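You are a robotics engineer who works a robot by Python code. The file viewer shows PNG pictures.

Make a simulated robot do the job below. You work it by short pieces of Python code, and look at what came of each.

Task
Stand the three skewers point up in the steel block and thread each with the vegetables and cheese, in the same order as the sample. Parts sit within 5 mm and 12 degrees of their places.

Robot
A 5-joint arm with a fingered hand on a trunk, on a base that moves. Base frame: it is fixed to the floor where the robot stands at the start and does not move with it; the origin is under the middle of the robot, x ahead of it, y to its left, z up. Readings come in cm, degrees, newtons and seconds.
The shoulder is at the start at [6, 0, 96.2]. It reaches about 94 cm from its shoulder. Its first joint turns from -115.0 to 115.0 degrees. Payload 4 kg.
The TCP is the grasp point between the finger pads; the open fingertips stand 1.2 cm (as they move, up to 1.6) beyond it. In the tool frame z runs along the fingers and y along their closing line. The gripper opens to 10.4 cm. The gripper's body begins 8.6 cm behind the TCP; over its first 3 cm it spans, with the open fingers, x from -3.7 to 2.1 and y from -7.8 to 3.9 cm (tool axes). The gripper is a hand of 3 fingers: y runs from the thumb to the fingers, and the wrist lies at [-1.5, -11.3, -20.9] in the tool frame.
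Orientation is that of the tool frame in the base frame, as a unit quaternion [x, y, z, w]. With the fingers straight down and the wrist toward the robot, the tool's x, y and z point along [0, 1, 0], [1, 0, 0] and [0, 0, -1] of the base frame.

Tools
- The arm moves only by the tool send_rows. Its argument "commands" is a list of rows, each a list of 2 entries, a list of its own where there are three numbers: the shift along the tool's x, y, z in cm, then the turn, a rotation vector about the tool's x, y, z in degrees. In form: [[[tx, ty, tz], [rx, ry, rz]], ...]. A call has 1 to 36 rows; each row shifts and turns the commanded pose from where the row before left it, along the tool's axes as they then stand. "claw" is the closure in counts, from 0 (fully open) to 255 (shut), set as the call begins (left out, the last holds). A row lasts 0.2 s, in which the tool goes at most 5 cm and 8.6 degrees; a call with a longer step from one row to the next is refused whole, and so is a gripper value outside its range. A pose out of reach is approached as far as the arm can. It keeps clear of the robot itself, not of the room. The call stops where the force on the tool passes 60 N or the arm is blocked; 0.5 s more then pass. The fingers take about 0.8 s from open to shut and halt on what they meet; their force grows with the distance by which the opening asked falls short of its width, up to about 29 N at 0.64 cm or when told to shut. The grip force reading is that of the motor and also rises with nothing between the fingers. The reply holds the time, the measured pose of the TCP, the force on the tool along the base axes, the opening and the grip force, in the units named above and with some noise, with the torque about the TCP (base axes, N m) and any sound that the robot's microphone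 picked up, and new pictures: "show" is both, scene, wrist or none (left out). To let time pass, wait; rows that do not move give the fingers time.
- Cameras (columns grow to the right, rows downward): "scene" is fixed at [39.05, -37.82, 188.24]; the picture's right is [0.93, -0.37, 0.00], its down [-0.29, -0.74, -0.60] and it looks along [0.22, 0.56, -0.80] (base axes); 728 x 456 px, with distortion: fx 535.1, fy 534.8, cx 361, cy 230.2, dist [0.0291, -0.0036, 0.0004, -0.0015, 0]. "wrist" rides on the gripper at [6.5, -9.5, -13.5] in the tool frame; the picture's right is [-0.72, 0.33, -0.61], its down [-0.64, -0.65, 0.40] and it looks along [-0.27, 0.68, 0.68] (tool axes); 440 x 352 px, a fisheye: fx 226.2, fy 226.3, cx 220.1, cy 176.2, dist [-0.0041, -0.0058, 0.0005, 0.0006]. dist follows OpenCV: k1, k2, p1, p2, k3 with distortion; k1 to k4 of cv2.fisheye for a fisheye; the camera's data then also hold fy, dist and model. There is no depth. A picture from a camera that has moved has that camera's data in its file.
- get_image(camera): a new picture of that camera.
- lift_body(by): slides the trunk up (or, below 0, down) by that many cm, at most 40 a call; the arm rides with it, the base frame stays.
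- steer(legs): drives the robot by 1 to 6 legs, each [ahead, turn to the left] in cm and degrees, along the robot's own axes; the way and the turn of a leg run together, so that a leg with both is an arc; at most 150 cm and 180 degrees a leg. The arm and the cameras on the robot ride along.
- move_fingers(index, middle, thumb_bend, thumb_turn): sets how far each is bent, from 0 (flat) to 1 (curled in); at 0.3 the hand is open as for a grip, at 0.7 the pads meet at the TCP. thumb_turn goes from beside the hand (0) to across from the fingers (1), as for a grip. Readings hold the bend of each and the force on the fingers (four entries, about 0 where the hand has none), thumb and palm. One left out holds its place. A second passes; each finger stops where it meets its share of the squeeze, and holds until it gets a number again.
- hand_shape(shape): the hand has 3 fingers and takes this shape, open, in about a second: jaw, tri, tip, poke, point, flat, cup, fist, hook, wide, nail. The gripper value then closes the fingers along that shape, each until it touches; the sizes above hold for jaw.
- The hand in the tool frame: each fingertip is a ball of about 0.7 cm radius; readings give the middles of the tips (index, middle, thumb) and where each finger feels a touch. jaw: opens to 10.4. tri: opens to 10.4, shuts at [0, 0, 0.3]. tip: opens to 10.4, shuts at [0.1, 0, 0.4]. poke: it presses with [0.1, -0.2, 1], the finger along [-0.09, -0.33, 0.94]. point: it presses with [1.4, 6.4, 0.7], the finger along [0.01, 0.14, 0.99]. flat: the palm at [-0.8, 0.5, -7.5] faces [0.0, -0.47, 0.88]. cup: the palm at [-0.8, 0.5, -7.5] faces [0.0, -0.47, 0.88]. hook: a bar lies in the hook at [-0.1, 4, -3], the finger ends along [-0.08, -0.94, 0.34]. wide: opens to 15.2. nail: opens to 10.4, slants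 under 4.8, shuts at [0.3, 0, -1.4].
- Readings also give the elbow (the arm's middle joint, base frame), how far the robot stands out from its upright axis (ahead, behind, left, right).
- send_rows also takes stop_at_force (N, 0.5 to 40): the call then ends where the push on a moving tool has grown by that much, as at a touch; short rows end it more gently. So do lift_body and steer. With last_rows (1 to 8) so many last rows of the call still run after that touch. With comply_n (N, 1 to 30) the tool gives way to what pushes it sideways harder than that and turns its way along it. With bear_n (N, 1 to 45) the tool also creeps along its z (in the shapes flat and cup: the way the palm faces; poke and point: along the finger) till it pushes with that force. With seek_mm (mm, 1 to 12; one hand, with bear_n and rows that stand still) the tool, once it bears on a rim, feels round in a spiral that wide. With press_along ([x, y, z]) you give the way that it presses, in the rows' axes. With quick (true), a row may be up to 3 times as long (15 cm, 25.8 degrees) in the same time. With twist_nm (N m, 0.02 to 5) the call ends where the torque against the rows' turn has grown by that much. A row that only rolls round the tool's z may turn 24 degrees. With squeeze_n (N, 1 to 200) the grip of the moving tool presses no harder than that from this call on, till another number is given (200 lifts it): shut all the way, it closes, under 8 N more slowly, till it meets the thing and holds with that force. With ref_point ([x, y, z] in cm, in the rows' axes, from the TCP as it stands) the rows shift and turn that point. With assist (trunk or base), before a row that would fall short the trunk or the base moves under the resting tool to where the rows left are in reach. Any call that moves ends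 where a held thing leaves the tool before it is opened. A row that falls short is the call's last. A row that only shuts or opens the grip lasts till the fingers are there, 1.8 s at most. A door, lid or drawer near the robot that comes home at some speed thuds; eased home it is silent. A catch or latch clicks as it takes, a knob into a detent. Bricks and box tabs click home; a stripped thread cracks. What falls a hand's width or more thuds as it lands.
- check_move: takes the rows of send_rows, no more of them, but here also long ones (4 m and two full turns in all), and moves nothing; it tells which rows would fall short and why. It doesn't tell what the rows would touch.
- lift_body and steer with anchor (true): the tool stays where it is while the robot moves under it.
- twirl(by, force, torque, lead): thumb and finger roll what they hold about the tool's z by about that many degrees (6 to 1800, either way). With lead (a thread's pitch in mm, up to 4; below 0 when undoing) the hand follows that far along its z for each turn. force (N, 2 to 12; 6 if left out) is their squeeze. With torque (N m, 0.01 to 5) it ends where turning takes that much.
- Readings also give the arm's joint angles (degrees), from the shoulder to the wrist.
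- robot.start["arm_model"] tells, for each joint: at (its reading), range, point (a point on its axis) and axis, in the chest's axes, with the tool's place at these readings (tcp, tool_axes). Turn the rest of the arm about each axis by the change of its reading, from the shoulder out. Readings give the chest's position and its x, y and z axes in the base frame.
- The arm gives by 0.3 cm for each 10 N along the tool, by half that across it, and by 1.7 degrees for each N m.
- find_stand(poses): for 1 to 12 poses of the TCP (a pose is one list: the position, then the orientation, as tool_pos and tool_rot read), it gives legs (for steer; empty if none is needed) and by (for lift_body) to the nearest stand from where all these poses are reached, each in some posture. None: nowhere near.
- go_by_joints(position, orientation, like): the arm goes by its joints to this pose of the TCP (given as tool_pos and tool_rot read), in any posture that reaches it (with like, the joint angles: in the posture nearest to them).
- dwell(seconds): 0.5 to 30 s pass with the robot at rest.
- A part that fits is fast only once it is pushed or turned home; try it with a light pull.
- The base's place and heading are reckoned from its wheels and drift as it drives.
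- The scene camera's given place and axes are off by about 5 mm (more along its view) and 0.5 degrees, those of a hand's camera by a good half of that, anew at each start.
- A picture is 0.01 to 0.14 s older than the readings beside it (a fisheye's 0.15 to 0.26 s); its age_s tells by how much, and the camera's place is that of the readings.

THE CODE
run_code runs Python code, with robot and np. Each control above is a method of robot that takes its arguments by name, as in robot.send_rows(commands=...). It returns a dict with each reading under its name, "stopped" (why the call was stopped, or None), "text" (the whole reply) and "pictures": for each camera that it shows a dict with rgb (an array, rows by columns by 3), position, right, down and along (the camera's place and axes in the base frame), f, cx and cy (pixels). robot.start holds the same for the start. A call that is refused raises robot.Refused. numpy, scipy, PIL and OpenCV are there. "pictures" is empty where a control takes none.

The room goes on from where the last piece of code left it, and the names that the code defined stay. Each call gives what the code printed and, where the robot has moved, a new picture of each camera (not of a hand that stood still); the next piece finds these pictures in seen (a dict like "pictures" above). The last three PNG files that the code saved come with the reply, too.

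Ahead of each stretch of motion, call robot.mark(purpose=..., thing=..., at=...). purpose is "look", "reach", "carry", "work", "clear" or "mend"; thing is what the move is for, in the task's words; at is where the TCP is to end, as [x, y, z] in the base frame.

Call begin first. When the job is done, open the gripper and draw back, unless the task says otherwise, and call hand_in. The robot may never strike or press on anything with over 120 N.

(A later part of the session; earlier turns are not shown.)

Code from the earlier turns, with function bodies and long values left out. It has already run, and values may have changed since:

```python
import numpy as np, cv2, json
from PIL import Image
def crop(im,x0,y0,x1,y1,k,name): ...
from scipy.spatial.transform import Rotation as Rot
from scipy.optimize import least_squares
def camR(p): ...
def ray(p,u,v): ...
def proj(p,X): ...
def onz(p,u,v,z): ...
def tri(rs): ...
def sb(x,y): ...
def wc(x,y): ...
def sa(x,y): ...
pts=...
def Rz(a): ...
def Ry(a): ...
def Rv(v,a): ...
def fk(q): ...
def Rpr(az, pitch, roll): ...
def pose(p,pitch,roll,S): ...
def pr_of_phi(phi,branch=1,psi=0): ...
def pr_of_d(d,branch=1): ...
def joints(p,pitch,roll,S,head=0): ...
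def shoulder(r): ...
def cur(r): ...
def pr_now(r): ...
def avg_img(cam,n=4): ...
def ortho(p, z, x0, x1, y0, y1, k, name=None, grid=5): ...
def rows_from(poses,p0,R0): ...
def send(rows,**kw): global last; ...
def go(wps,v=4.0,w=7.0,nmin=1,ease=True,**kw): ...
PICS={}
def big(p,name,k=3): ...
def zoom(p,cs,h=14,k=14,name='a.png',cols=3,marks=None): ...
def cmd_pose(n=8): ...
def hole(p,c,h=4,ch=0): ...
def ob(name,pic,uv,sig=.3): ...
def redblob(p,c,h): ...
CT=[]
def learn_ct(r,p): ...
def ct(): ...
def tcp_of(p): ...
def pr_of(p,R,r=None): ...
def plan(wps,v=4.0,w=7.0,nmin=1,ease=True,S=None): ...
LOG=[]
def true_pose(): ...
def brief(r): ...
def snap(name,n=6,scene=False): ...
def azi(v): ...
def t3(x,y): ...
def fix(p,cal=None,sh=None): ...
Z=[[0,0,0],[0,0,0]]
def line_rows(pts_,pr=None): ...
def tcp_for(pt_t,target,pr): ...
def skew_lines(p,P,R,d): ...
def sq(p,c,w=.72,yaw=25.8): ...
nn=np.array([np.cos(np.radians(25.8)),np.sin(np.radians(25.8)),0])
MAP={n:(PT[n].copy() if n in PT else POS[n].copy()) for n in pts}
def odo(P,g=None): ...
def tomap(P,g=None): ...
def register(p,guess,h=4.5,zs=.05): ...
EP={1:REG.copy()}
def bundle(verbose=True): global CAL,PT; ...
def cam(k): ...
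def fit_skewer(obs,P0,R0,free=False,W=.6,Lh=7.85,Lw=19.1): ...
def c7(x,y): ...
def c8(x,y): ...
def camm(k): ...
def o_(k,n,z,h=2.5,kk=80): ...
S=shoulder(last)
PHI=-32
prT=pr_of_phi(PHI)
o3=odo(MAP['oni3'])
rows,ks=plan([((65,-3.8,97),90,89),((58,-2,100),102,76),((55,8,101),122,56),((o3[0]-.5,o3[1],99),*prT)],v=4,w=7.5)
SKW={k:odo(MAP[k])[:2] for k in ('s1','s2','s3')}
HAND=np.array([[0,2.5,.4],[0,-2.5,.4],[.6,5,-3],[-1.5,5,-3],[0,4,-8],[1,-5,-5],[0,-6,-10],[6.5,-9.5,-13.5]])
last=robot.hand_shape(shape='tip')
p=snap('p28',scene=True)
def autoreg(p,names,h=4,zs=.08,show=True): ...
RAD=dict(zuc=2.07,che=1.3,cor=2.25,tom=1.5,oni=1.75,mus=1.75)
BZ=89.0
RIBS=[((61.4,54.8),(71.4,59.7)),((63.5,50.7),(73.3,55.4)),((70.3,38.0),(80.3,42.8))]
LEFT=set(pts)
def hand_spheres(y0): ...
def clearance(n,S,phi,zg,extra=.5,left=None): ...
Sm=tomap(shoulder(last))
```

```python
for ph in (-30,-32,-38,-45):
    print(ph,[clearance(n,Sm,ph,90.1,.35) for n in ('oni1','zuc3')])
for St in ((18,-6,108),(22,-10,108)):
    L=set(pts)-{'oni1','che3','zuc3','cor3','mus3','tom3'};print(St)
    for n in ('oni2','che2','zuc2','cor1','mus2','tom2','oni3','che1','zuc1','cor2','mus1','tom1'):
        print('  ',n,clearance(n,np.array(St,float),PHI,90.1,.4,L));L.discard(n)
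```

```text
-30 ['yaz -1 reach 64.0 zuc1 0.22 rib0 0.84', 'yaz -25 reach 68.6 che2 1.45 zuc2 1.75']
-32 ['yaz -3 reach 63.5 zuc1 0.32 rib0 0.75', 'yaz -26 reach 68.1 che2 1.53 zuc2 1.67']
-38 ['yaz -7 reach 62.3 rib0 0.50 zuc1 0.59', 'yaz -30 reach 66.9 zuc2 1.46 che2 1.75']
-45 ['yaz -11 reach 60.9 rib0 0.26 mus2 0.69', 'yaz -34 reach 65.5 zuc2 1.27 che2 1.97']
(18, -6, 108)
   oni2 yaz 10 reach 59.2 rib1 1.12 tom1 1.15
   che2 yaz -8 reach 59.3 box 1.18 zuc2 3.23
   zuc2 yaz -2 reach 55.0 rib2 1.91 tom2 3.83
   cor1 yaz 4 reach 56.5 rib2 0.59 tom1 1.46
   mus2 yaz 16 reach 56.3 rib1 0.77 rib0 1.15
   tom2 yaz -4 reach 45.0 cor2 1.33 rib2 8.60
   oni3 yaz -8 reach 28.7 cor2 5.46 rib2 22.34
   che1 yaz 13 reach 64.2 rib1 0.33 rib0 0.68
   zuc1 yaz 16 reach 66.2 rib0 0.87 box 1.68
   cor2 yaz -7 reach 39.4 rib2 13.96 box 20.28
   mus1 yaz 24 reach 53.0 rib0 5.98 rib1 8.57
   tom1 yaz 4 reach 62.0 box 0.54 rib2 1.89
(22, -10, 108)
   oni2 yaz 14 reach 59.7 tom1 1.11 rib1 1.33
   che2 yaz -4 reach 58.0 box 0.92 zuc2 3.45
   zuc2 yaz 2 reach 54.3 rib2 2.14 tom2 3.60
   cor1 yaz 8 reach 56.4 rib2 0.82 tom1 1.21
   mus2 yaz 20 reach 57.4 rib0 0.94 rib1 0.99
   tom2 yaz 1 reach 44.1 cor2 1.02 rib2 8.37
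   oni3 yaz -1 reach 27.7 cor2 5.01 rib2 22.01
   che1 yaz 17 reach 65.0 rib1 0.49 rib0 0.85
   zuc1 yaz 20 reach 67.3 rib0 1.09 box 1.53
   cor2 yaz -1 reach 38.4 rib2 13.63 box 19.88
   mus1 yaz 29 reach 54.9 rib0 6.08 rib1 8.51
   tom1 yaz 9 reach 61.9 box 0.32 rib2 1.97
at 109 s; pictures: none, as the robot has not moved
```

```python
def fk_pose(r):
    p,R=fk(r['joint angles']);C=np.array(r['chest axes'],float).T;C=Rot.from_matrix(C).as_matrix();return np.array(r['chest position'])+C@p,C@R
D=[]
for r,_,_ in LOG: pass
t_,C_=ct()
for (r,_,_),c in zip(LOG,CT[3:]):
    pr_,Rr=cur(r);Rc_=Rr@c[1]@C_.T;pc_=pr_+Rr@c[0]-Rc_@t_;pf,Rf=fk_pose(r)
    D.append(np.r_[pc_-pr_,pf-pr_,np.degrees(Rot.from_matrix(Rc_@Rr.T).as_rotvec()),np.degrees(Rot.from_matrix(Rf@Rr.T).as_rotvec())]);print(r['t'],D[-1])
D=np.array(D);print('cam-read',D[:,:3].std(0),'fk-read',D[:,3:6].std(0),'fk-cam',(D[:,3:6]-D[:,:3]).std(0));print('rot',D[:,6:9].std(0),D[:,9:].std(0),(D[:,9:]-D[:,6:9]).std(0));print(D.mean(0))
```

```text
6.1 [ 0.09  0.11  0.02  0.07  0.01  0.01 -0.07  0.03 -0.08 -0.05  0.02 -0.11]
6.6 [ 0.09  0.1   0.02  0.08 -0.    0.02 -0.06  0.04 -0.09 -0.05  0.02 -0.11]
9.5 [ 0.05 -0.01 -0.03 -0.02  0.01 -0.04  0.1   0.11  0.04  0.05  0.02 -0.01]
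10.6 [ 0.08  0.05  0.04 -0.05  0.1  -0.06  0.01  0.03  0.03 -0.05  0.02 -0.01]
15.7 [ 0.12 -0.12 -0.08  0.03 -0.16 -0.16 -0.05  0.05  0.01  0.    0.08  0.06]
16.9 [-0.07 -0.01  0.04 -0.02 -0.1  -0.03 -0.08  0.13  0.12 -0.17  0.05  0.07]
21.3 [ 0.12  0.   -0.06 -0.01  0.03 -0.06  0.02  0.    0.04  0.01 -0.04  0.07]
22.7 [ 0.16  0.06 -0.13 -0.01  0.01 -0.06  0.06  0.01 -0.07 -0.01  0.09 -0.02]
23.9 [ 0.07  0.13 -0.13 -0.1   0.07 -0.02  0.03  0.07 -0.06 -0.01  0.1  -0.02]
25.2 [ 0.24  0.08  0.02  0.1   0.01  0.07  0.11  0.04  0.01 -0.01 -0.04  0.02]
28.9 [ 0.01  0.03  0.11 -0.14  0.02  0.05 -0.08  0.05 -0.17  0.04  0.03 -0.1 ]
31.2 [ 0.12  0.14  0.05 -0.04  0.07 -0.08  0.18  0.03 -0.12  0.2   0.01 -0.16]
33.7 [-0.11  0.19 -0.01 -0.04  0.17 -0.06  0.03  0.07  0.15  0.01  0.04  0.1 ]
35.4 [ 0.03  0.02  0.02 -0.03 -0.02 -0.06  0.07 -0.13  0.06  0.13 -0.21  0.15]
55.2 [ 0.09 -0.11 -0.09  0.07 -0.01 -0.1  -0.03 -0.02  0.08  0.01  0.03  0.01]
60.7 [-0.09 -0.09  0.06  0.06 -0.04  0.11  0.03  0.15  0.16  0.03  0.01  0.04]
62.8 [-0.02  0.14  0.13 -0.02  0.07  0.05  0.07 -0.08 -0.06 -0.02  0.03 -0.04]
64.1 [-0.03  0.13  0.12  0.01  0.09  0.03  0.08 -0.11 -0.05  0.02 -0.06 -0.04]
69.4 [ 0.03 -0.01 -0.    0.05  0.   -0.03  0.02  0.04  0.08  0.12  0.15  0.11]
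70.3 [-0.04  0.16  0.   -0.    0.09 -0.08 -0.1  -0.12  0.01 -0.05 -0.12 -0.04]
71.8 [ 0.03  0.05  0.12 -0.09  0.08 -0.04  0.16  0.1   0.06  0.19  0.09  0.07]
76.2 [ 0.01 -0.04 -0.02 -0.18  0.08 -0.09 -0.09  0.1  -0.07 -0.06  0.14  0.08]
77.5 [ 0.   -0.04 -0.02 -0.18  0.09 -0.06 -0.09 -0.03 -0.06 -0.03 -0.01  0.1 ]
81.7 [ 0.12  0.11  0.16 -0.    0.04 -0.02  0.05  0.01  0.01 -0.    0.11  0.04]
83.9 [ 0.    0.07  0.1  -0.05  0.16  0.05  0.04 -0.02 -0.06  0.07  0.02 -0.04]
85.6 [ 0.01  0.06  0.09 -0.07  0.14 -0.04  0.04 -0.   -0.06  0.06  0.12 -0.04]
90.1 [ 0.03  0.05 -0.02 -0.04  0.   -0.09 -0.16 -0.15 -0.18 -0.16 -0.2  -0.14]
91.4 [-0.03  0.13  0.09 -0.05  0.11  0.01 -0.11 -0.26 -0.14 -0.12 -0.21 -0.1 ]
93.2 [ 0.02  0.21 -0.01  0.03  0.04 -0.09 -0.15 -0.02 -0.02 -0.11  0.03 -0.03]
94.3 [ 0.03  0.13 -0.04  0.02 -0.06 -0.07  0.1  -0.01  0.06  0.04 -0.06  0.  ]
96.3 [ 0.16  0.12  0.13  0.12  0.08 -0.   -0.04 -0.05 -0.02 -0.01  0.    0.02]
97.9 [-0.1   0.11 -0.12 -0.03  0.03 -0.09  0.07  0.17 -0.05  0.04  0.    0.02]
104.1 [-0.05  0.13  0.05  0.    0.02 -0.08 -0.02  0.08 -0.   -0.03 -0.04  0.  ]
105.2 [-0.09  0.12  0.   -0.04 -0.01 -0.07  0.03 -0.01  0.    0.01 -0.18  0.  ]
108.3 [ 0.03  0.07  0.04  0.05  0.07  0.06 -0.08 -0.04  0.06 -0.04 -0.03  0.13]
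109.2 [ 0.09  0.02  0.07  0.05 -0.03 -0.05 -0.01  0.07 -0.09 -0.01  0.02 -0.07]
cam-read [0.08 0.08 0.07] fk-read [0.07 0.07 0.06] fk-cam [0.09 0.08 0.06]
rot [0.08 0.09 0.08] [0.08 0.09 0.08] [0.05 0.08 0.06]
[ 0.03  0.06  0.02 -0.01  0.03 -0.03  0.    0.01 -0.01  0.    0.    0.  ]
at 109 s; pictures: none, as the robot has not moved
```

```python
PHI=-35;prT=pr_of_phi(PHI);G=np.array([0,0,.3])
def best_pose(r=None,pw=None):
    r=r or last;pw=pw or robot.get_image(camera='wrist')['pictures']['wrist']
    Ps=[cur(r),tcp_of(pw),fk_pose(r)]
    return np.mean([a for a,b in Ps],0),Rot.from_matrix(np.array([b for a,b in Ps])).mean().as_matrix()
def snap(name,n=5,scene=False):
    p=avg_img('wrist',n);p['raw']={k:p[k] for k in ('position','right','down','along')}
    p0,R0=best_pose(last,p);t,C=ct();p['position']=p0+R0@t;p['right'],p['down'],p['along']=(R0@C).T
    p['tcp'],p['R']=p0,R0;p['tips']=last['fingertips'];p['base']=last['robot x, y, heading'];PICS[name]=p
    if scene: PICS[name+'_s']=avg_img('scene',n)
    return p
CTF=ct()
def ct(): return CTF
def claw_for(gap): return int(round((10.33-gap)/.0412))
def gpose(c,pr=None): return tcp_for(G,c,pr or prT)[0]
n='oni1';c=odo(MAP[n]);print(c)
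robot.mark(purpose='reach',thing='onion',at=[float(c[0]),float(c[1]),90.3])
rows,ks=plan([(gpose((c[0]-.3,c[1]-8,96.5)),*prT),(gpose((c[0],c[1],93.0)),*prT)],v=4.2)
send(rows+[Z,Z],claw=claw_for(4.4));print(last['fingertips'])
p=snap('h1',scene=True);big(p,'a.png');F=cam('h1')
zoom(p,[(210,225)],h=45,k=9,name='b.png',cols=1,marks=[proj(F,c)]+[proj(F,p['tcp']+p['R']@t) for t in np.array(p['tips'])])
```

```text
[62.76 57.66 90.99]
t 112.1 stop None pos [62.69 57.49 93.31] pr [131.08  49.59] F [0.7, 1.0, 0.1] gap 4.57 grip 0.1 ff [0.0, 0.1, 0.0, 0.0, 0.0, 0.0] chest [-4.38, 7.63, 107.84]
    ['mean force: [0.26, 0.36, -0.36]']
[[-0.01, 3.0, 0.41], [-0.87, -0.34, -4.68], [0.04, -3.08, 0.34]]
at 112 s; pictures: scene, wrist, a.png, b.png
```

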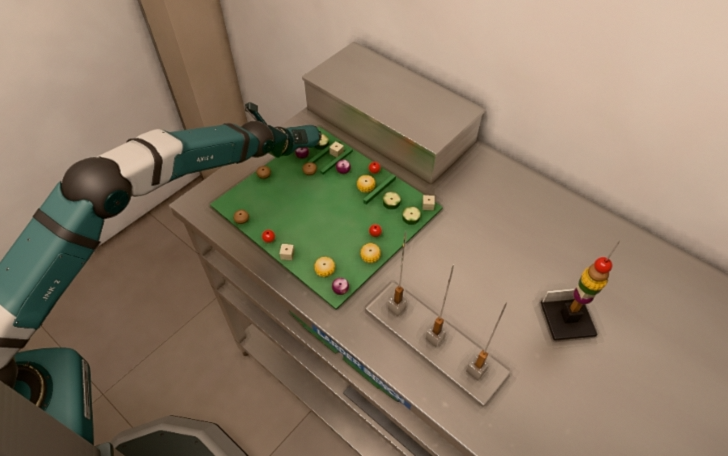

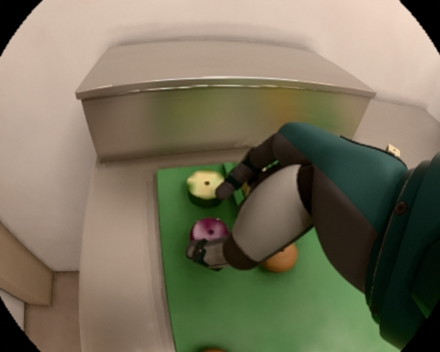

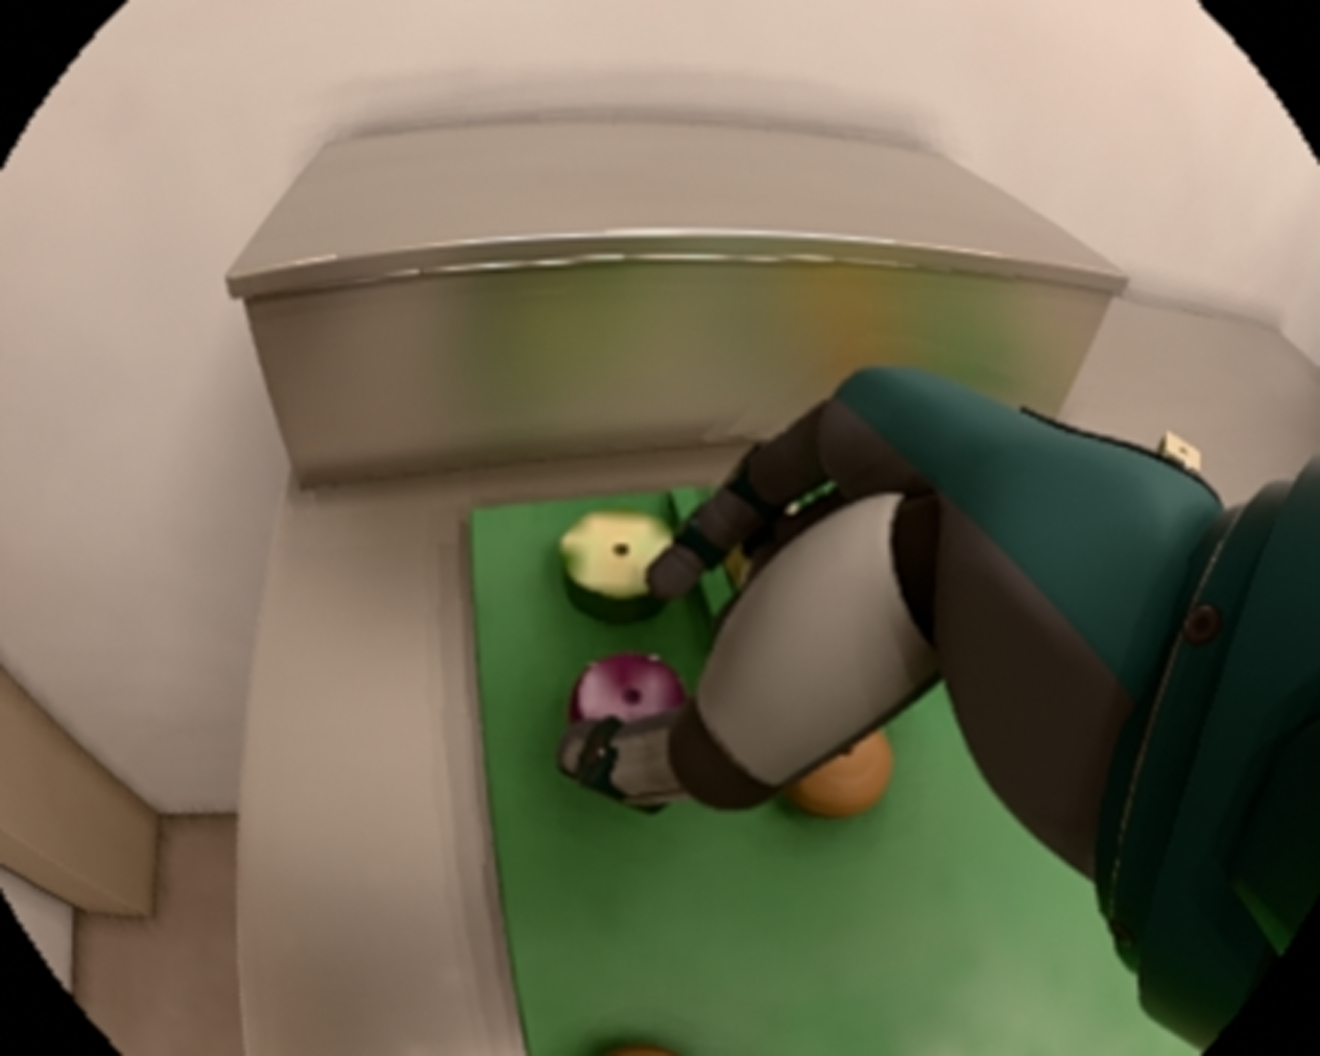

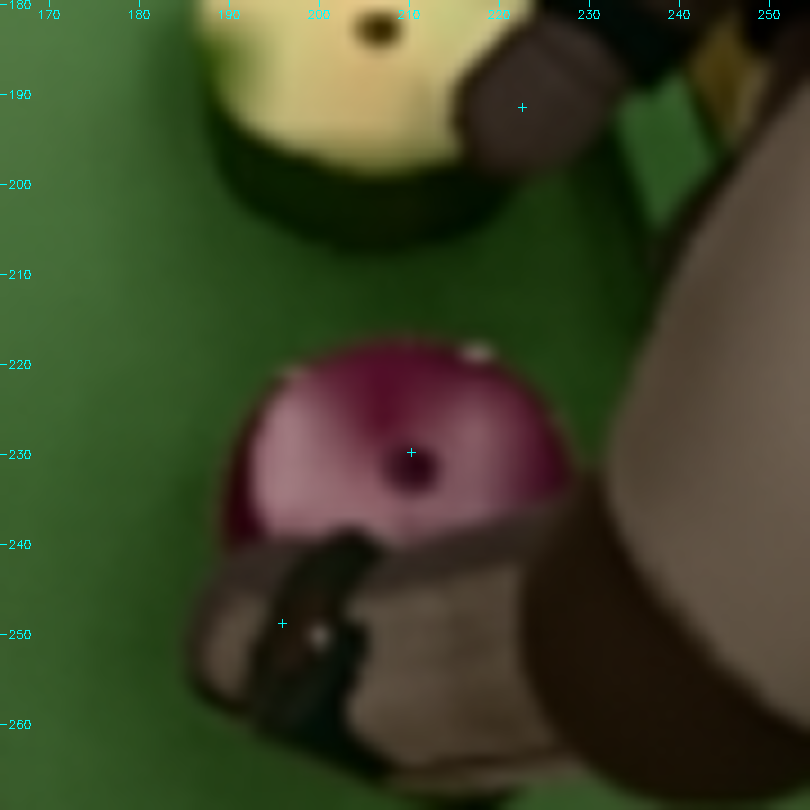

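```python
HT=dict(zuc=90.65,che=91.45,cor=91.08,tom=91.62,oni=91.09,mus=90.95)
GZ=dict(zuc=89.93,che=90.25,cor=90.08,tom=90.33,oni=90.08,mus=90.02)
uv=hole(p,(210.3,231.5),4.5);c=onz(F,*uv,HT['oni']);print(uv,c,onz(F,*hole(p,(206.5,183),4),HT['zuc']),odo(MAP['zuc1']))
def descend(c,zg,yoff=0):
    pc,Rc=cmd_pose();pb,Rb=best_pose();off=pc-pb;print('cmd-best',off)
    t=gpose((c[0],c[1],zg))+Rb[:,1]*yoff+off*[.5,.5,0]
    zs=np.array([.8,.55,.3,.12,.03,0])*(pc[2]-t[2])+t[2]
    f=[.7,1,1,1,1,1]
    return send(line_rows([(pc[0]+(t[0]-pc[0])*a,pc[1]+(t[1]-pc[1])*a,z) for z,a in zip(zs,f)],prT),stop_at_force=2.5)
descend(c,GZ['oni'],-.1)
pb,Rb=best_pose();print('G',pb+Rb@G)
p=snap('g1');zoom(p,[(210,220)],h=45,k=9,name='a.png',cols=1)
```

```text
[210.61 231.78] [62.52 57.57 91.09] [68.35 59.4  90.65] [68.45 59.31 90.7 ]
cmd-best [-0.07 -0.06  0.06]
t 114.1 stop None pos [62.37 57.5  90.37] pr [130.93  49.74] F [0.3, 0.2, -0.4] gap 4.57 grip 0.1 ff [0.0, 0.0, 0.0, 0.0, 0.1, 0.1] chest [-4.37, 7.63, 107.84]
G [62.38 57.61 90.11]
at 114 s; pictures: scene, wrist, a.png
```

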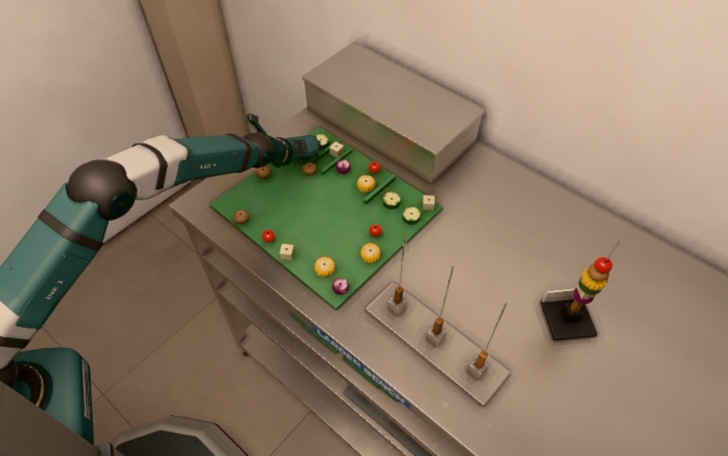

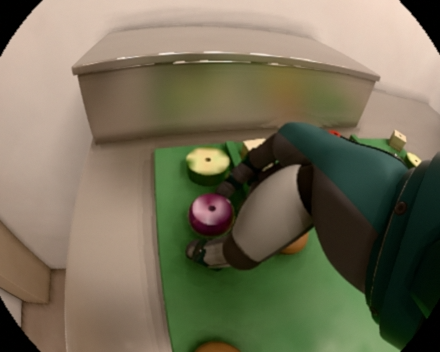

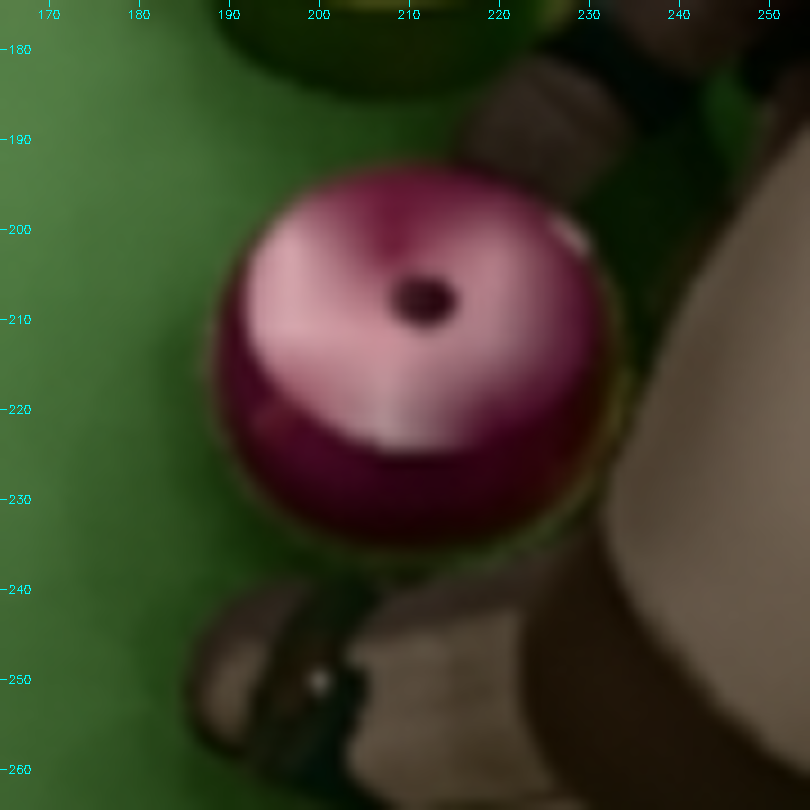

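```python
F=cam('g1');print('before',onz(F,*hole(p,(211.5,208),5.5),HT['oni']))
send([Z],claw=255,squeeze_n=6);print(last['fingertips'])
p=snap('g2');F=cam('g2');uv=hole(p,(211.5,208),5.5);top=onz(F,*uv,HT['oni']);print(uv,top,'G',p['tcp']+p['R']@G,'in tool',p['R'].T@(top-p['tcp']))
zoom(p,[(210,220)],h=45,k=9,name='a.png',cols=1)
```

```text
before [62.53 57.66 91.09]
t 115.4 stop None pos [62.37 57.51 90.38] pr [130.92  49.74] F [0.3, -0.5, -0.7] gap 3.32 grip 6.1 ff [4.9, 0.0, 0.1, 0.0, 5.0, 0.0] chest [-4.38, 7.64, 107.84]
    ['mean force: [-0.04, -0.25, 0.06]', 'touch: [[0.06, 1.85, 0.42], -, [-0.06, -1.78, 0.4]]']
[[0.1, 2.43, 0.48], [-0.91, -0.49, -5.14], [0.04, -2.46, 0.3]]
[211.05 210.93] [62.26 57.67 91.09] G [62.37 57.62 90.12] in tool [ 0.59 -0.12 -0.47]
at 115 s; pictures: scene, wrist, a.png
```

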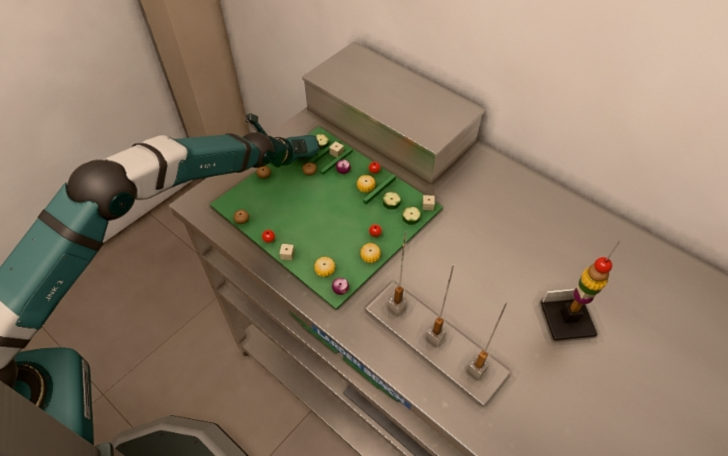

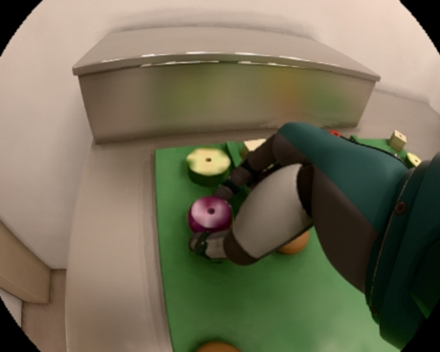

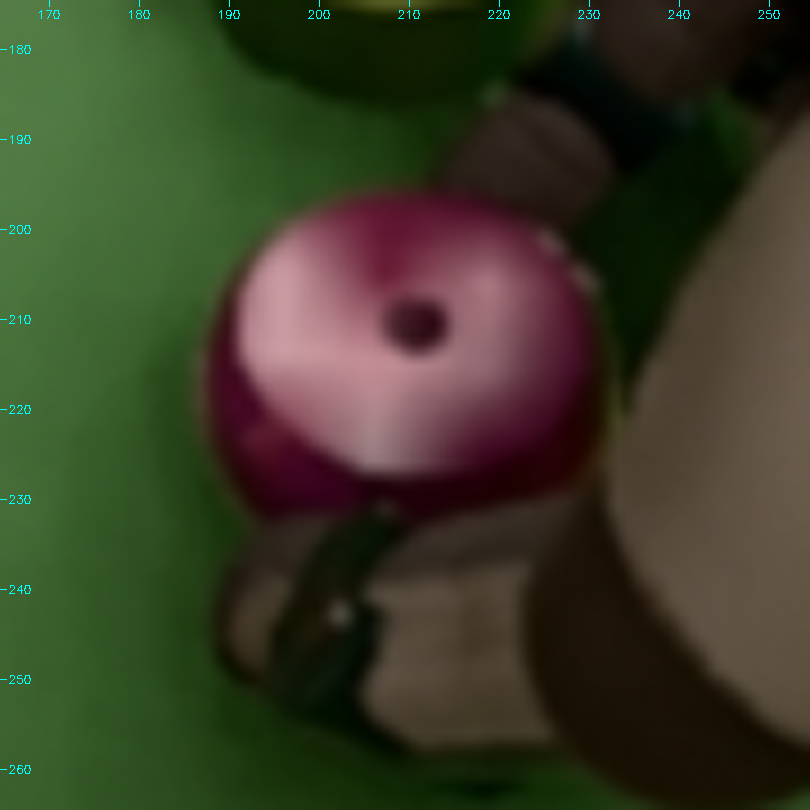

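```python
HOLD=dict(kind='oni',uv=uv,top_t=p['R'].T@(top-p['tcp']),up_t=p['R'].T@[0,0,1.],H=HT['oni']-BZ)
ZF=89.27;LTOT=26.9
def wire_pts(F,foot,tip,z0,z1,hw=5,mask=None,step=1.0):
    # centre points of the wire in a picture, searched round the projected line
    zs=np.linspace(z0,z1,400);P=foot+(tip-foot)*((zs-foot[2])/(tip[2]-foot[2]))[:,None];uv=proj(F,P)
    sarc=np.r_[0,np.cumsum(np.linalg.norm(np.diff(uv,axis=0),axis=1))];ss=np.arange(0,sarc[-1],step)
    U=np.c_[np.interp(ss,sarc,uv[:,0]),np.interp(ss,sarc,uv[:,1])];zz=np.interp(ss,sarc,zs);T=np.gradient(U,axis=0);T/=np.linalg.norm(T,axis=1)[:,None];N=np.c_[-T[:,1],T[:,0]]
    t=np.arange(-hw,hw+.01,.25);X=U[:,None,:]+N[:,None,:]*t[None,:,None]
    I=cv2.remap(F['rgb'].astype(np.float32),X[...,0].astype(np.float32),X[...,1].astype(np.float32),cv2.INTER_CUBIC)
    l=I[:,:4].mean(1);r=I[:,-4:].mean(1);a=((t-t[0])/(t[-1]-t[0]))[None,:,None];D=np.linalg.norm(I-(l[:,None]*(1-a)+r[:,None]*a),axis=2)
    ok=(np.linalg.norm(l-r,axis=1)<22)&(D.max(1)>12)
    if mask is not None: ok&=~mask[np.clip(U[:,1].round().astype(int),0,mask.shape[0]-1),np.clip(U[:,0].round().astype(int),0,mask.shape[1]-1)]
    w=np.clip(np.minimum(D,.6*D.max(1)[:,None])-.25*D.max(1)[:,None],0,None);cen=(w*t).sum(1)/np.maximum(w.sum(1),1e-6)
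    return (U+N*cen[:,None])[ok],zz[ok],cen[ok],I
def fit_wire(views,foot0,tip0,prior=1.,tipobs=(),it=3,verbose=True):
    # views: (camera,z0,z1,halfwidth,mask); fits the foot and the point
    x=np.r_[foot0[:2],tip0[:2]];zt=tip0[2]
    for i in range(it):
        ft=np.r_[x[:2],ZF];tp=np.r_[x[2:],zt];Rs=[]
        for F,z0,z1,hw,mask in views:
            U,zz,cen,I=wire_pts(F,ft,tp,z0,z1,hw+(2 if i==0 else 0),mask)
            if len(U)>3: Rs.append((F,np.array([ray(F,*u)[1] for u in U])))
        def res(x):
            ft=np.r_[x[:2],ZF];tp=np.r_[x[2:],zt];o=[(x[:2]-foot0[:2])/.1,(x[2:]-tip0[:2])/prior]
            for F,Dr in Rs:
                n=np.cross(ft-F['position'],tp-F['position']);n/=np.linalg.norm(n);o.append(Dr@n*F['f']/.5)
            for F,uv,sg in tipobs: o.append((proj(F,tp)-uv)/sg)
            return np.concatenate(o)
        r=least_squares(res,x,loss='soft_l1');x=r.x
    if verbose: print('wire: foot',x[:2],'tip',x[2:],'n',[len(d) for _,d in Rs],'rms px %.2f'%(.5*np.sqrt(np.mean(r.fun[4:]**2))))
    return np.r_[x[:2],ZF],np.r_[x[2:],zt]
PICS['sc']=avg_img('scene',8);FS=cam('sc')
zoom(PICS['sc'],[(405,237),(453,268),(506,304)],h=12,k=18,name='a.png')
SOCK={k:np.r_[odo(MAP[k])[:2],ZF] for k in ('s1','s2','s3')}
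TIP={};FOOT={}
for k,q in dict(s1=(405.5,232.5),s2=(453.5,265),s3=(506.5,301)).items():
    t0=onz(FS,*q,ZF+LTOT);print(k,SOCK[k],t0)
    FOOT[k],TIP[k]=fit_wire([(FS,98.5,115,4,None),(cam('p28'),103,114.5,5,None)],SOCK[k],t0)
    print(proj(FS,TIP[k]))
zoom(PICS['p28'],[(310,55)],h=60,k=8,name='b.png',cols=1,marks=[proj(cam('p28'),np.linspace(FOOT[k],TIP[k],30)) for k in TIP])
```

```text
s1 [65.89  7.61 89.27] [ 65.77   7.29 116.17]
wire: foot [65.97  7.6 ] tip [65.94  7.69] n [27, 27] rms px 0.20
[405.34 230.36]
s2 [70.01 -1.47 89.27] [ 70.01  -1.52 116.17]
wire: foot [70.07 -1.44] tip [70.08 -1.29] n [48, 51] rms px 0.21
[453.2  263.68]
s3 [ 74.09 -10.58  89.27] [ 74.26 -10.41 116.17]
wire: foot [ 74.14 -10.61] tip [ 74.33 -10.37] n [49, 12] rms px 0.10
[506.78 300.61]
at 115 s; pictures: a.png, b.png
```

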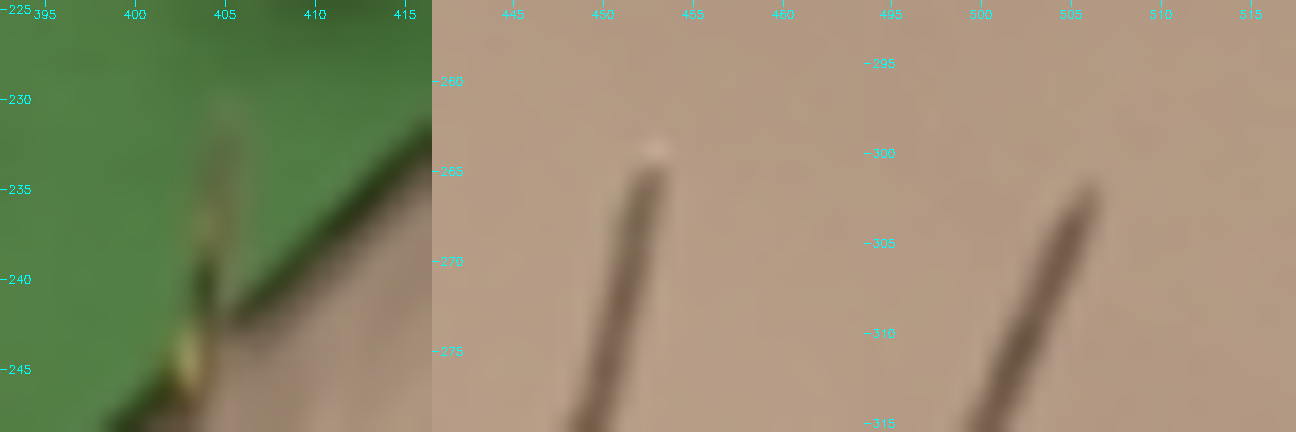

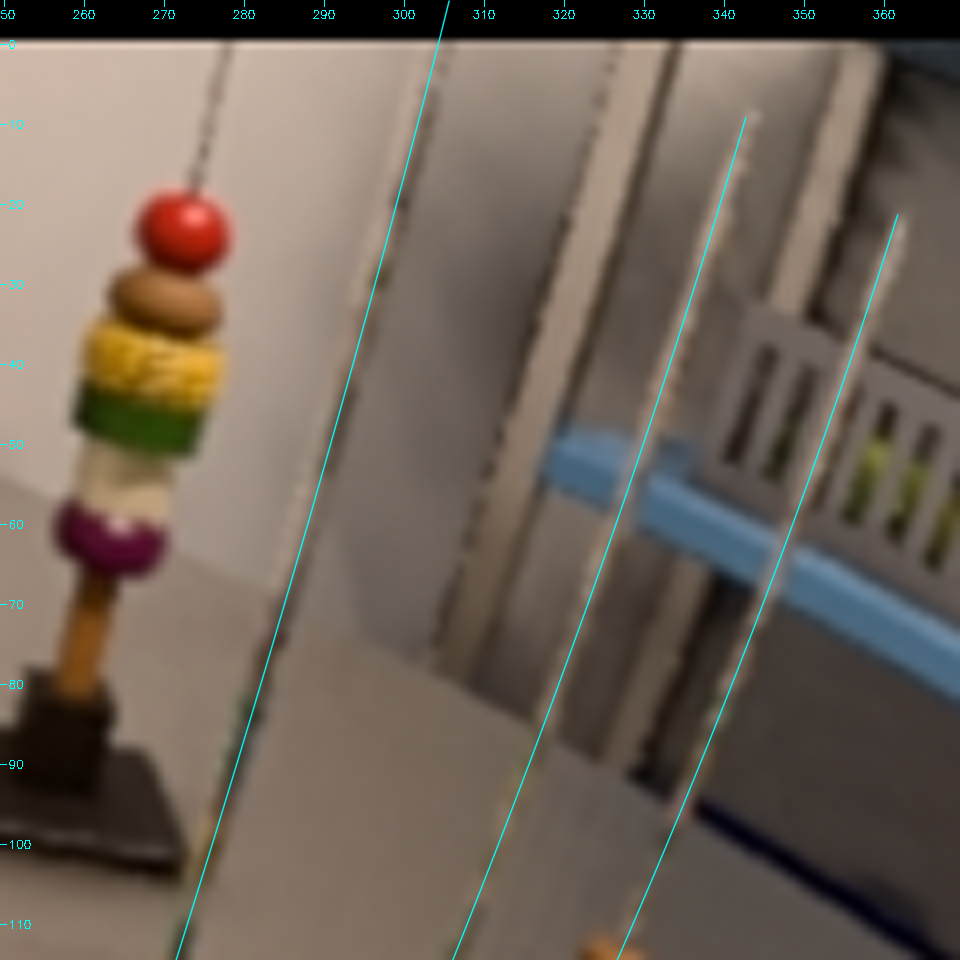

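```python
def bot_t(): return HOLD['top_t']-HOLD['H']*HOLD['up_t']
def hdir(R): h=R@[0,0,1.];h[2]=0;return h/np.linalg.norm(h)
k='s1';B=bot_t();print(B)
_,R=tcp_for(B,TIP[k],prT);hv=hdir(R)
tgt=TIP[k]-2.7*hv+[0,0,1.1];pT,R=tcp_for(B,tgt,prT);pb,Rb=best_pose()
robot.mark(purpose='carry',thing='onion',at=[float(TIP[k][0]),float(TIP[k][1]),98.4])
wps=[(pb+[0,0,3.5],*prT),((62.5,45,107),*prT),((63,20,118.6),*prT),(pT,*prT)]
rows,ks=plan(wps,v=4.3);print(ks[:,:3],robot.check_move(commands=rows)['text'])
send(rows+[Z,Z])
p=snap('t1',scene=True);F=cam('t1');big(p,'a.png')
zoom(p,[(200,245)],h=55,k=9,name='b.png',cols=1,marks=[proj(F,TIP[k]),proj(F,FOOT[k]+[0,0,7.85]),proj(F,p['tcp']+p['R']@HOLD['top_t'])])
print(hole(p,HOLD['uv'],5.5),HOLD['uv'],last['fingertips'])
```

```text
[-0.61 -0.11  1.24]
[[ 62.37  57.45  92.63]
 [ 62.36  56.75  96.65]
 [ 62.39  54.29  99.95]
 [ 62.42  51.17 102.66]
 [ 62.46  47.82 105.07]
 [ 62.51  44.41 107.41]
 [ 62.56  41.02 109.77]
 [ 62.61  37.57 112.04]
 [ 62.67  34.03 114.16]
 [ 62.74  30.34 116.03]
 [ 62.82  26.49 117.51]
 [ 62.93  22.46 118.42]
 [ 63.06  18.34 118.61]
 [ 63.29  14.22 118.62]
 [ 63.59  10.1  118.63]
 [ 63.83   7.01 118.63]
 [ 63.94   5.57 118.63]] every row is in reach
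fingertips at the last pose, as now bent (base frame): [[65.8, 4.1, 118.3], [60.9, 3.4, 122.3], [62.4, 7.5, 118.4]]
t 119.3 stop None pos [ 63.88   5.54 118.74] pr [131.01  49.6 ] F [0.7, -0.5, -0.4] gap 3.44 grip 5.6 ff [5.2, 0.0, 0.0, 0.0, 5.3, 0.0] chest [-4.38, 7.64, 107.84]
    ['mean force: [0.13, 0.0, -0.74]', 'touch: [[-0.14, 1.86, 0.36], -, [0.05, -1.72, 0.42]]']
[211.71 210.8 ] [211.05 210.93] [[0.03, 2.36, 0.3], [-0.95, -0.31, -5.74], [0.04, -2.46, 0.3]]
at 119 s; pictures: scene, wrist, a.png, b.png
```

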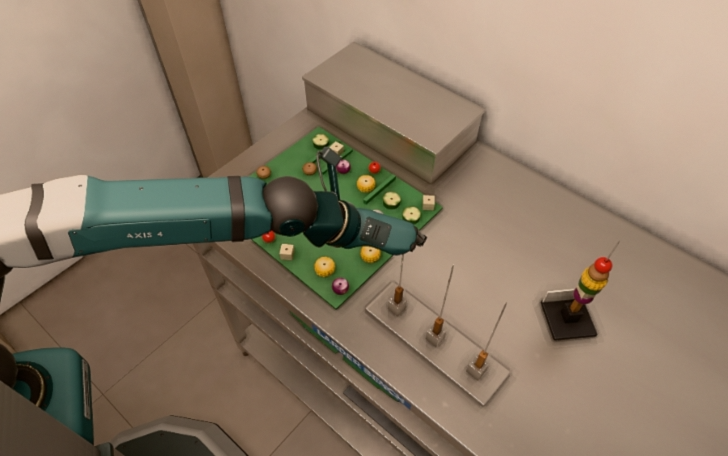

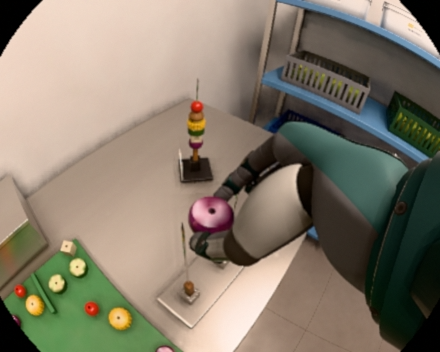

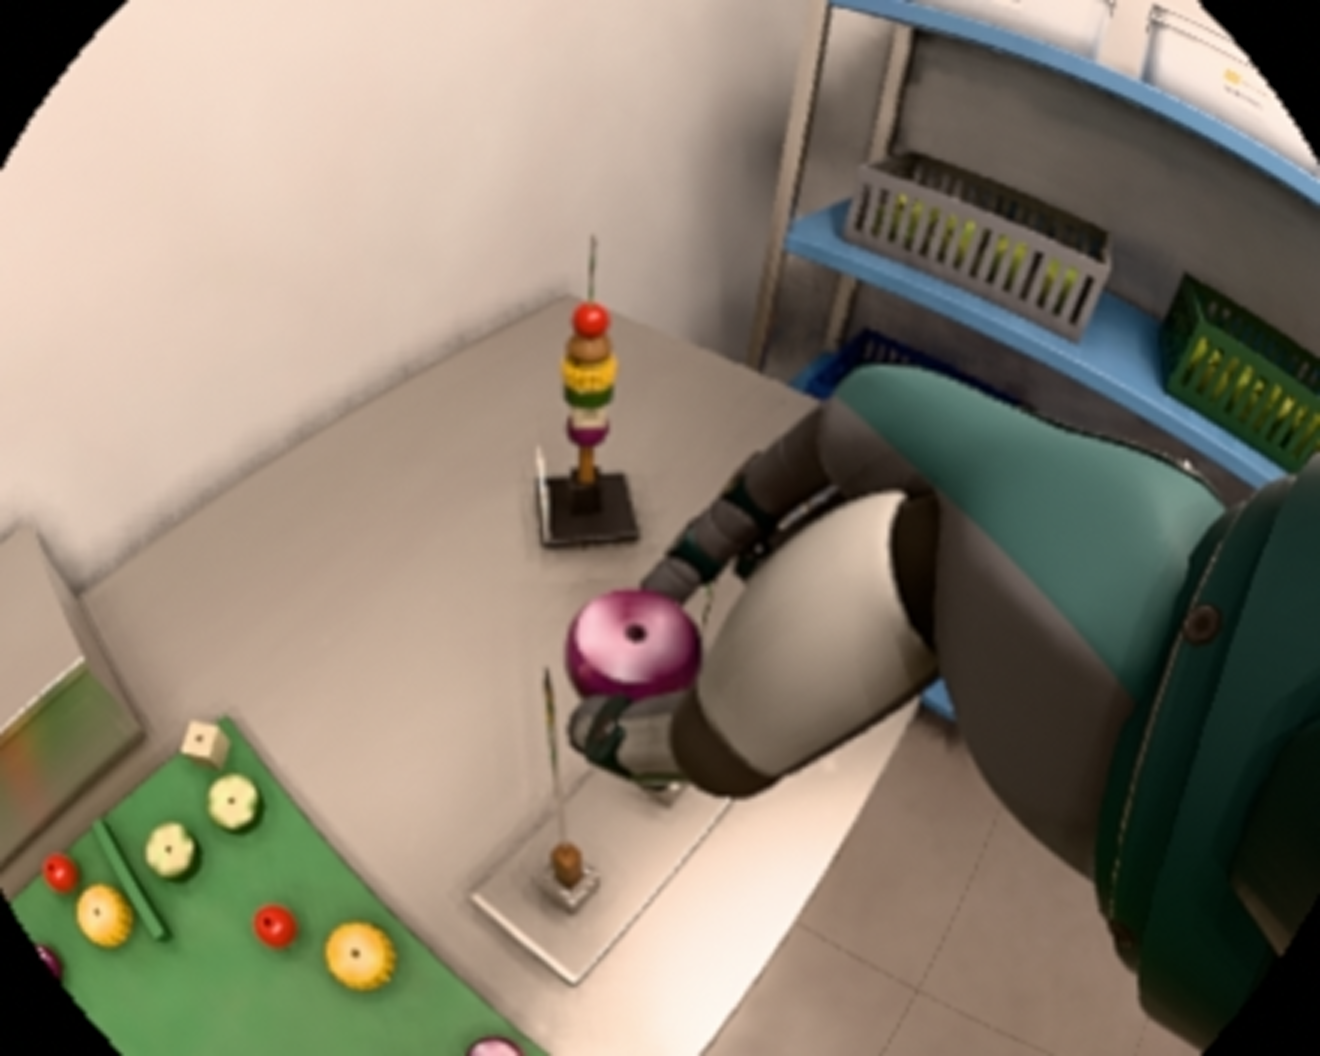

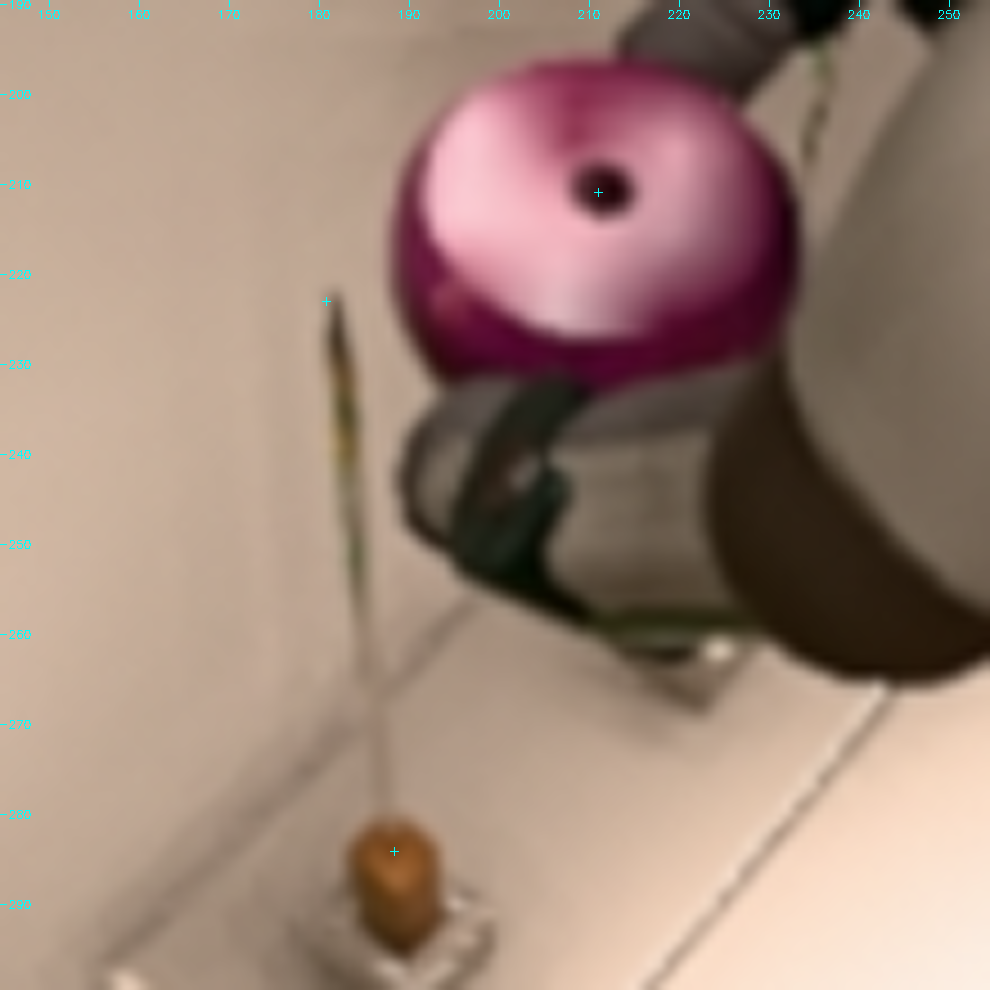

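```python
tp=onz(F,181.9,221.8,ZF+LTOT);print(tp,TIP[k])
def update_hold(p,h=5.5):
    F=fix(p);uv=hole(p,HOLD['uv'],h);o,d=ray(F,*uv);o=p['R'].T@(o-p['tcp']);d=p['R'].T@d;u=HOLD['up_t']
    new=o+d*((HOLD['top_t']-o)@u)/(d@u);print('hole moved',uv-HOLD['uv'],'top in tool',new);HOLD['top_t']=new;HOLD['uv']=uv
update_hold(p);B=bot_t();print(B)
TIP[k]=np.r_[(.6*tp+.4*TIP[k])[:2],ZF+LTOT]
B=B+[0,.04,0]
pT,R=tcp_for(B,TIP[k]+[0,0,.6],prT)
pc,Rc=cmd_pose();print('cmd-best',pc-p['tcp'])
rows,ks=plan([(pT,*prT)],v=1.2,nmin=3);send(rows+[Z,Z])
p=snap('t2');F=cam('t2');print('B',p['tcp']+p['R']@B,TIP[k],cmd_pose()[0]-p['tcp'])
a=zoom(p,[(208,255)],h=50,k=8,name=None,cols=1);b=zoom(p,[(208,255)],h=50,k=8,name=None,cols=1,marks=[proj(F,np.linspace(FOOT[k]+(TIP[k]-FOOT[k])*.29,TIP[k],20))])
Image.fromarray(np.hstack([a,b])).save('a.png')
```

```text
[ 66.01   7.54 116.17] [ 65.94   7.69 116.17]
hole moved [ 0.66 -0.13] top in tool [ 0.56 -0.09 -0.5 ]
[-0.65 -0.08  1.21]
cmd-best [-0.04  0.01 -0.1 ]
t 120.7 stop None pos [ 65.87   7.59 118.01] pr [131.09  49.53] F [0.8, 0.4, -0.2] gap 3.44 grip 5.4 ff [5.0, 0.0, 0.0, 0.0, 5.0, 0.0] chest [-4.37, 7.63, 107.84]
    ['mean force: [0.08, 0.21, 0.07]', 'touch: [[-0.09, 1.86, 0.41], -, [0.06, -1.77, 0.37]]']
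B [ 65.99   7.7  116.64] [ 65.98   7.6  116.17] [-0.02 -0.08  0.15]
at 121 s; pictures: scene, wrist, a.png
```

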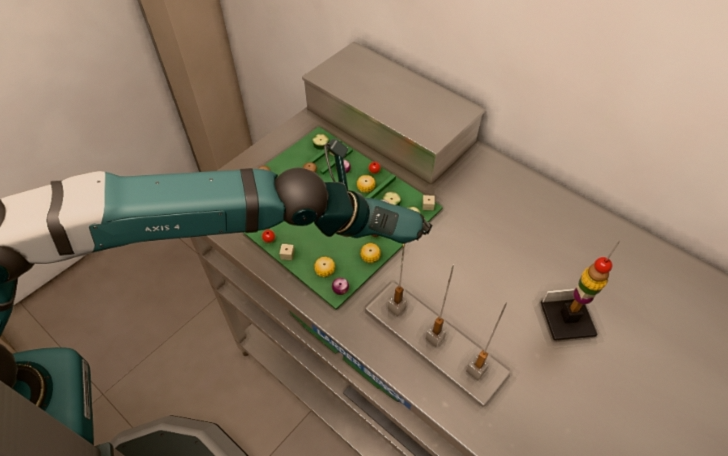

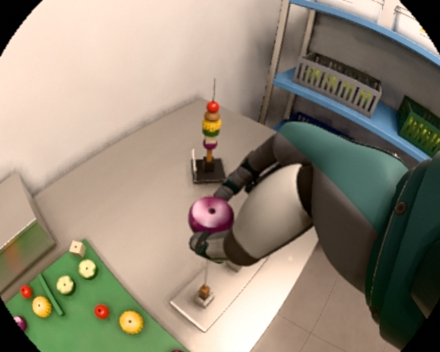

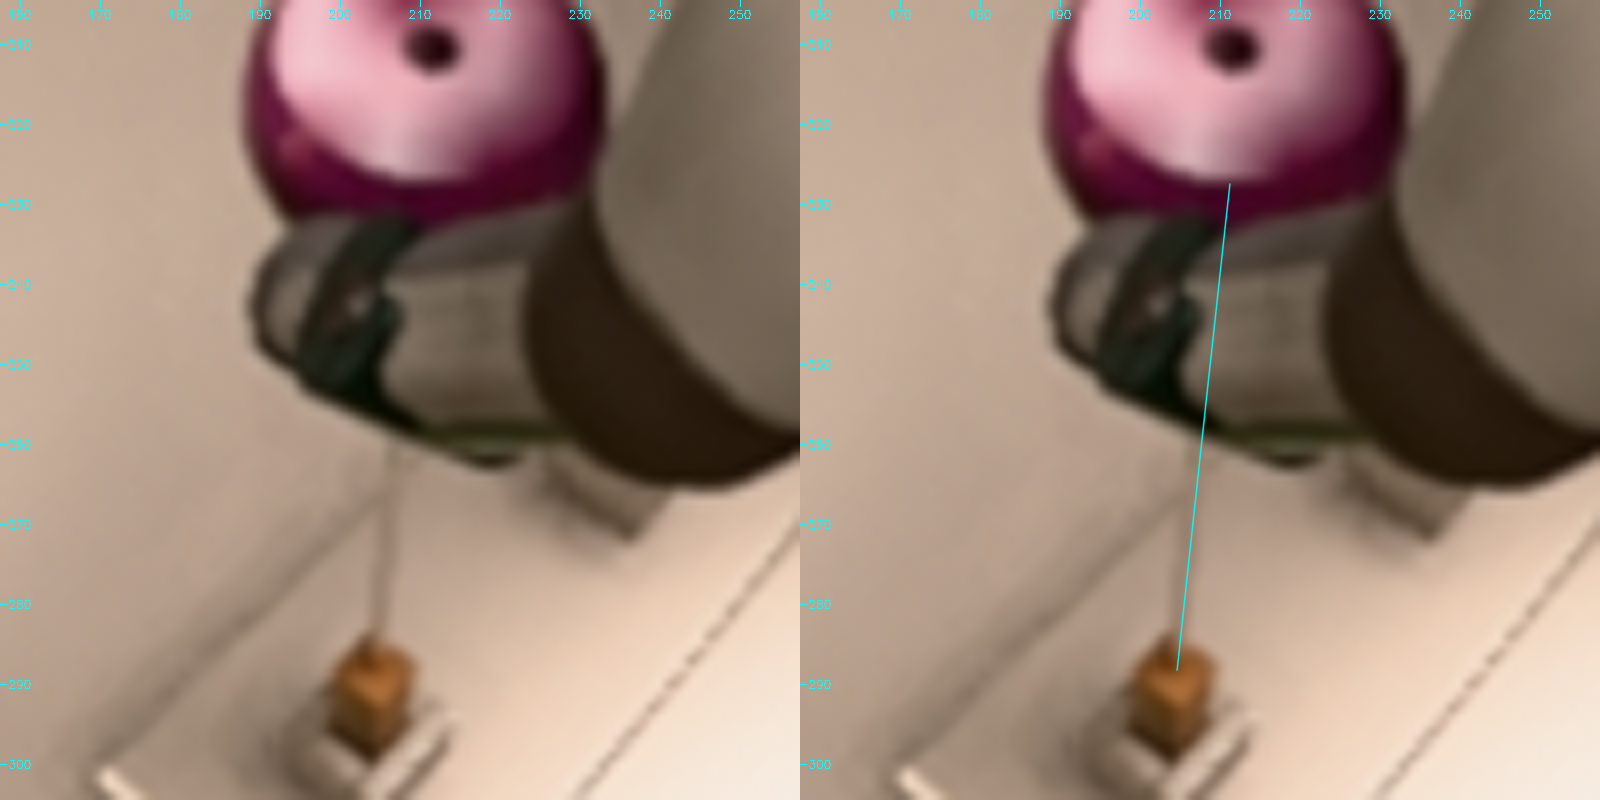

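```python
pc,Rc=cmd_pose();x,y,z0=pc
dz=np.cumsum([.2,.2,.17,.17,.17,.2,.3,.4,.5,.5,.5,.5])
send(line_rows([(x,y,z0-d) for d in dz],prT),stop_at_force=1.5)
p=snap('t3');F=cam('t3');print('B',p['tcp']+p['R']@B,last['torque'])
zoom(p,[(210,225)],h=45,k=9,name='a.png',cols=1,marks=[proj(F,TIP[k])])
```

```text
t 123.6 stop None pos [ 65.76   7.59 114.26] pr [131.06  49.6 ] F [-1.1, -0.5, -1.0] gap 3.15 grip 5.7 ff [5.3, 0.0, 0.0, 0.1, 5.2, 0.0] chest [-4.37, 7.64, 107.84]
    ['touch: [[-0.08, 1.94, 0.37], -, [0.02, -1.75, 0.49]]']
B [ 65.89   7.7  112.91] [0.0, 0.03, 0.0]
at 124 s; pictures: scene, wrist, a.png
```

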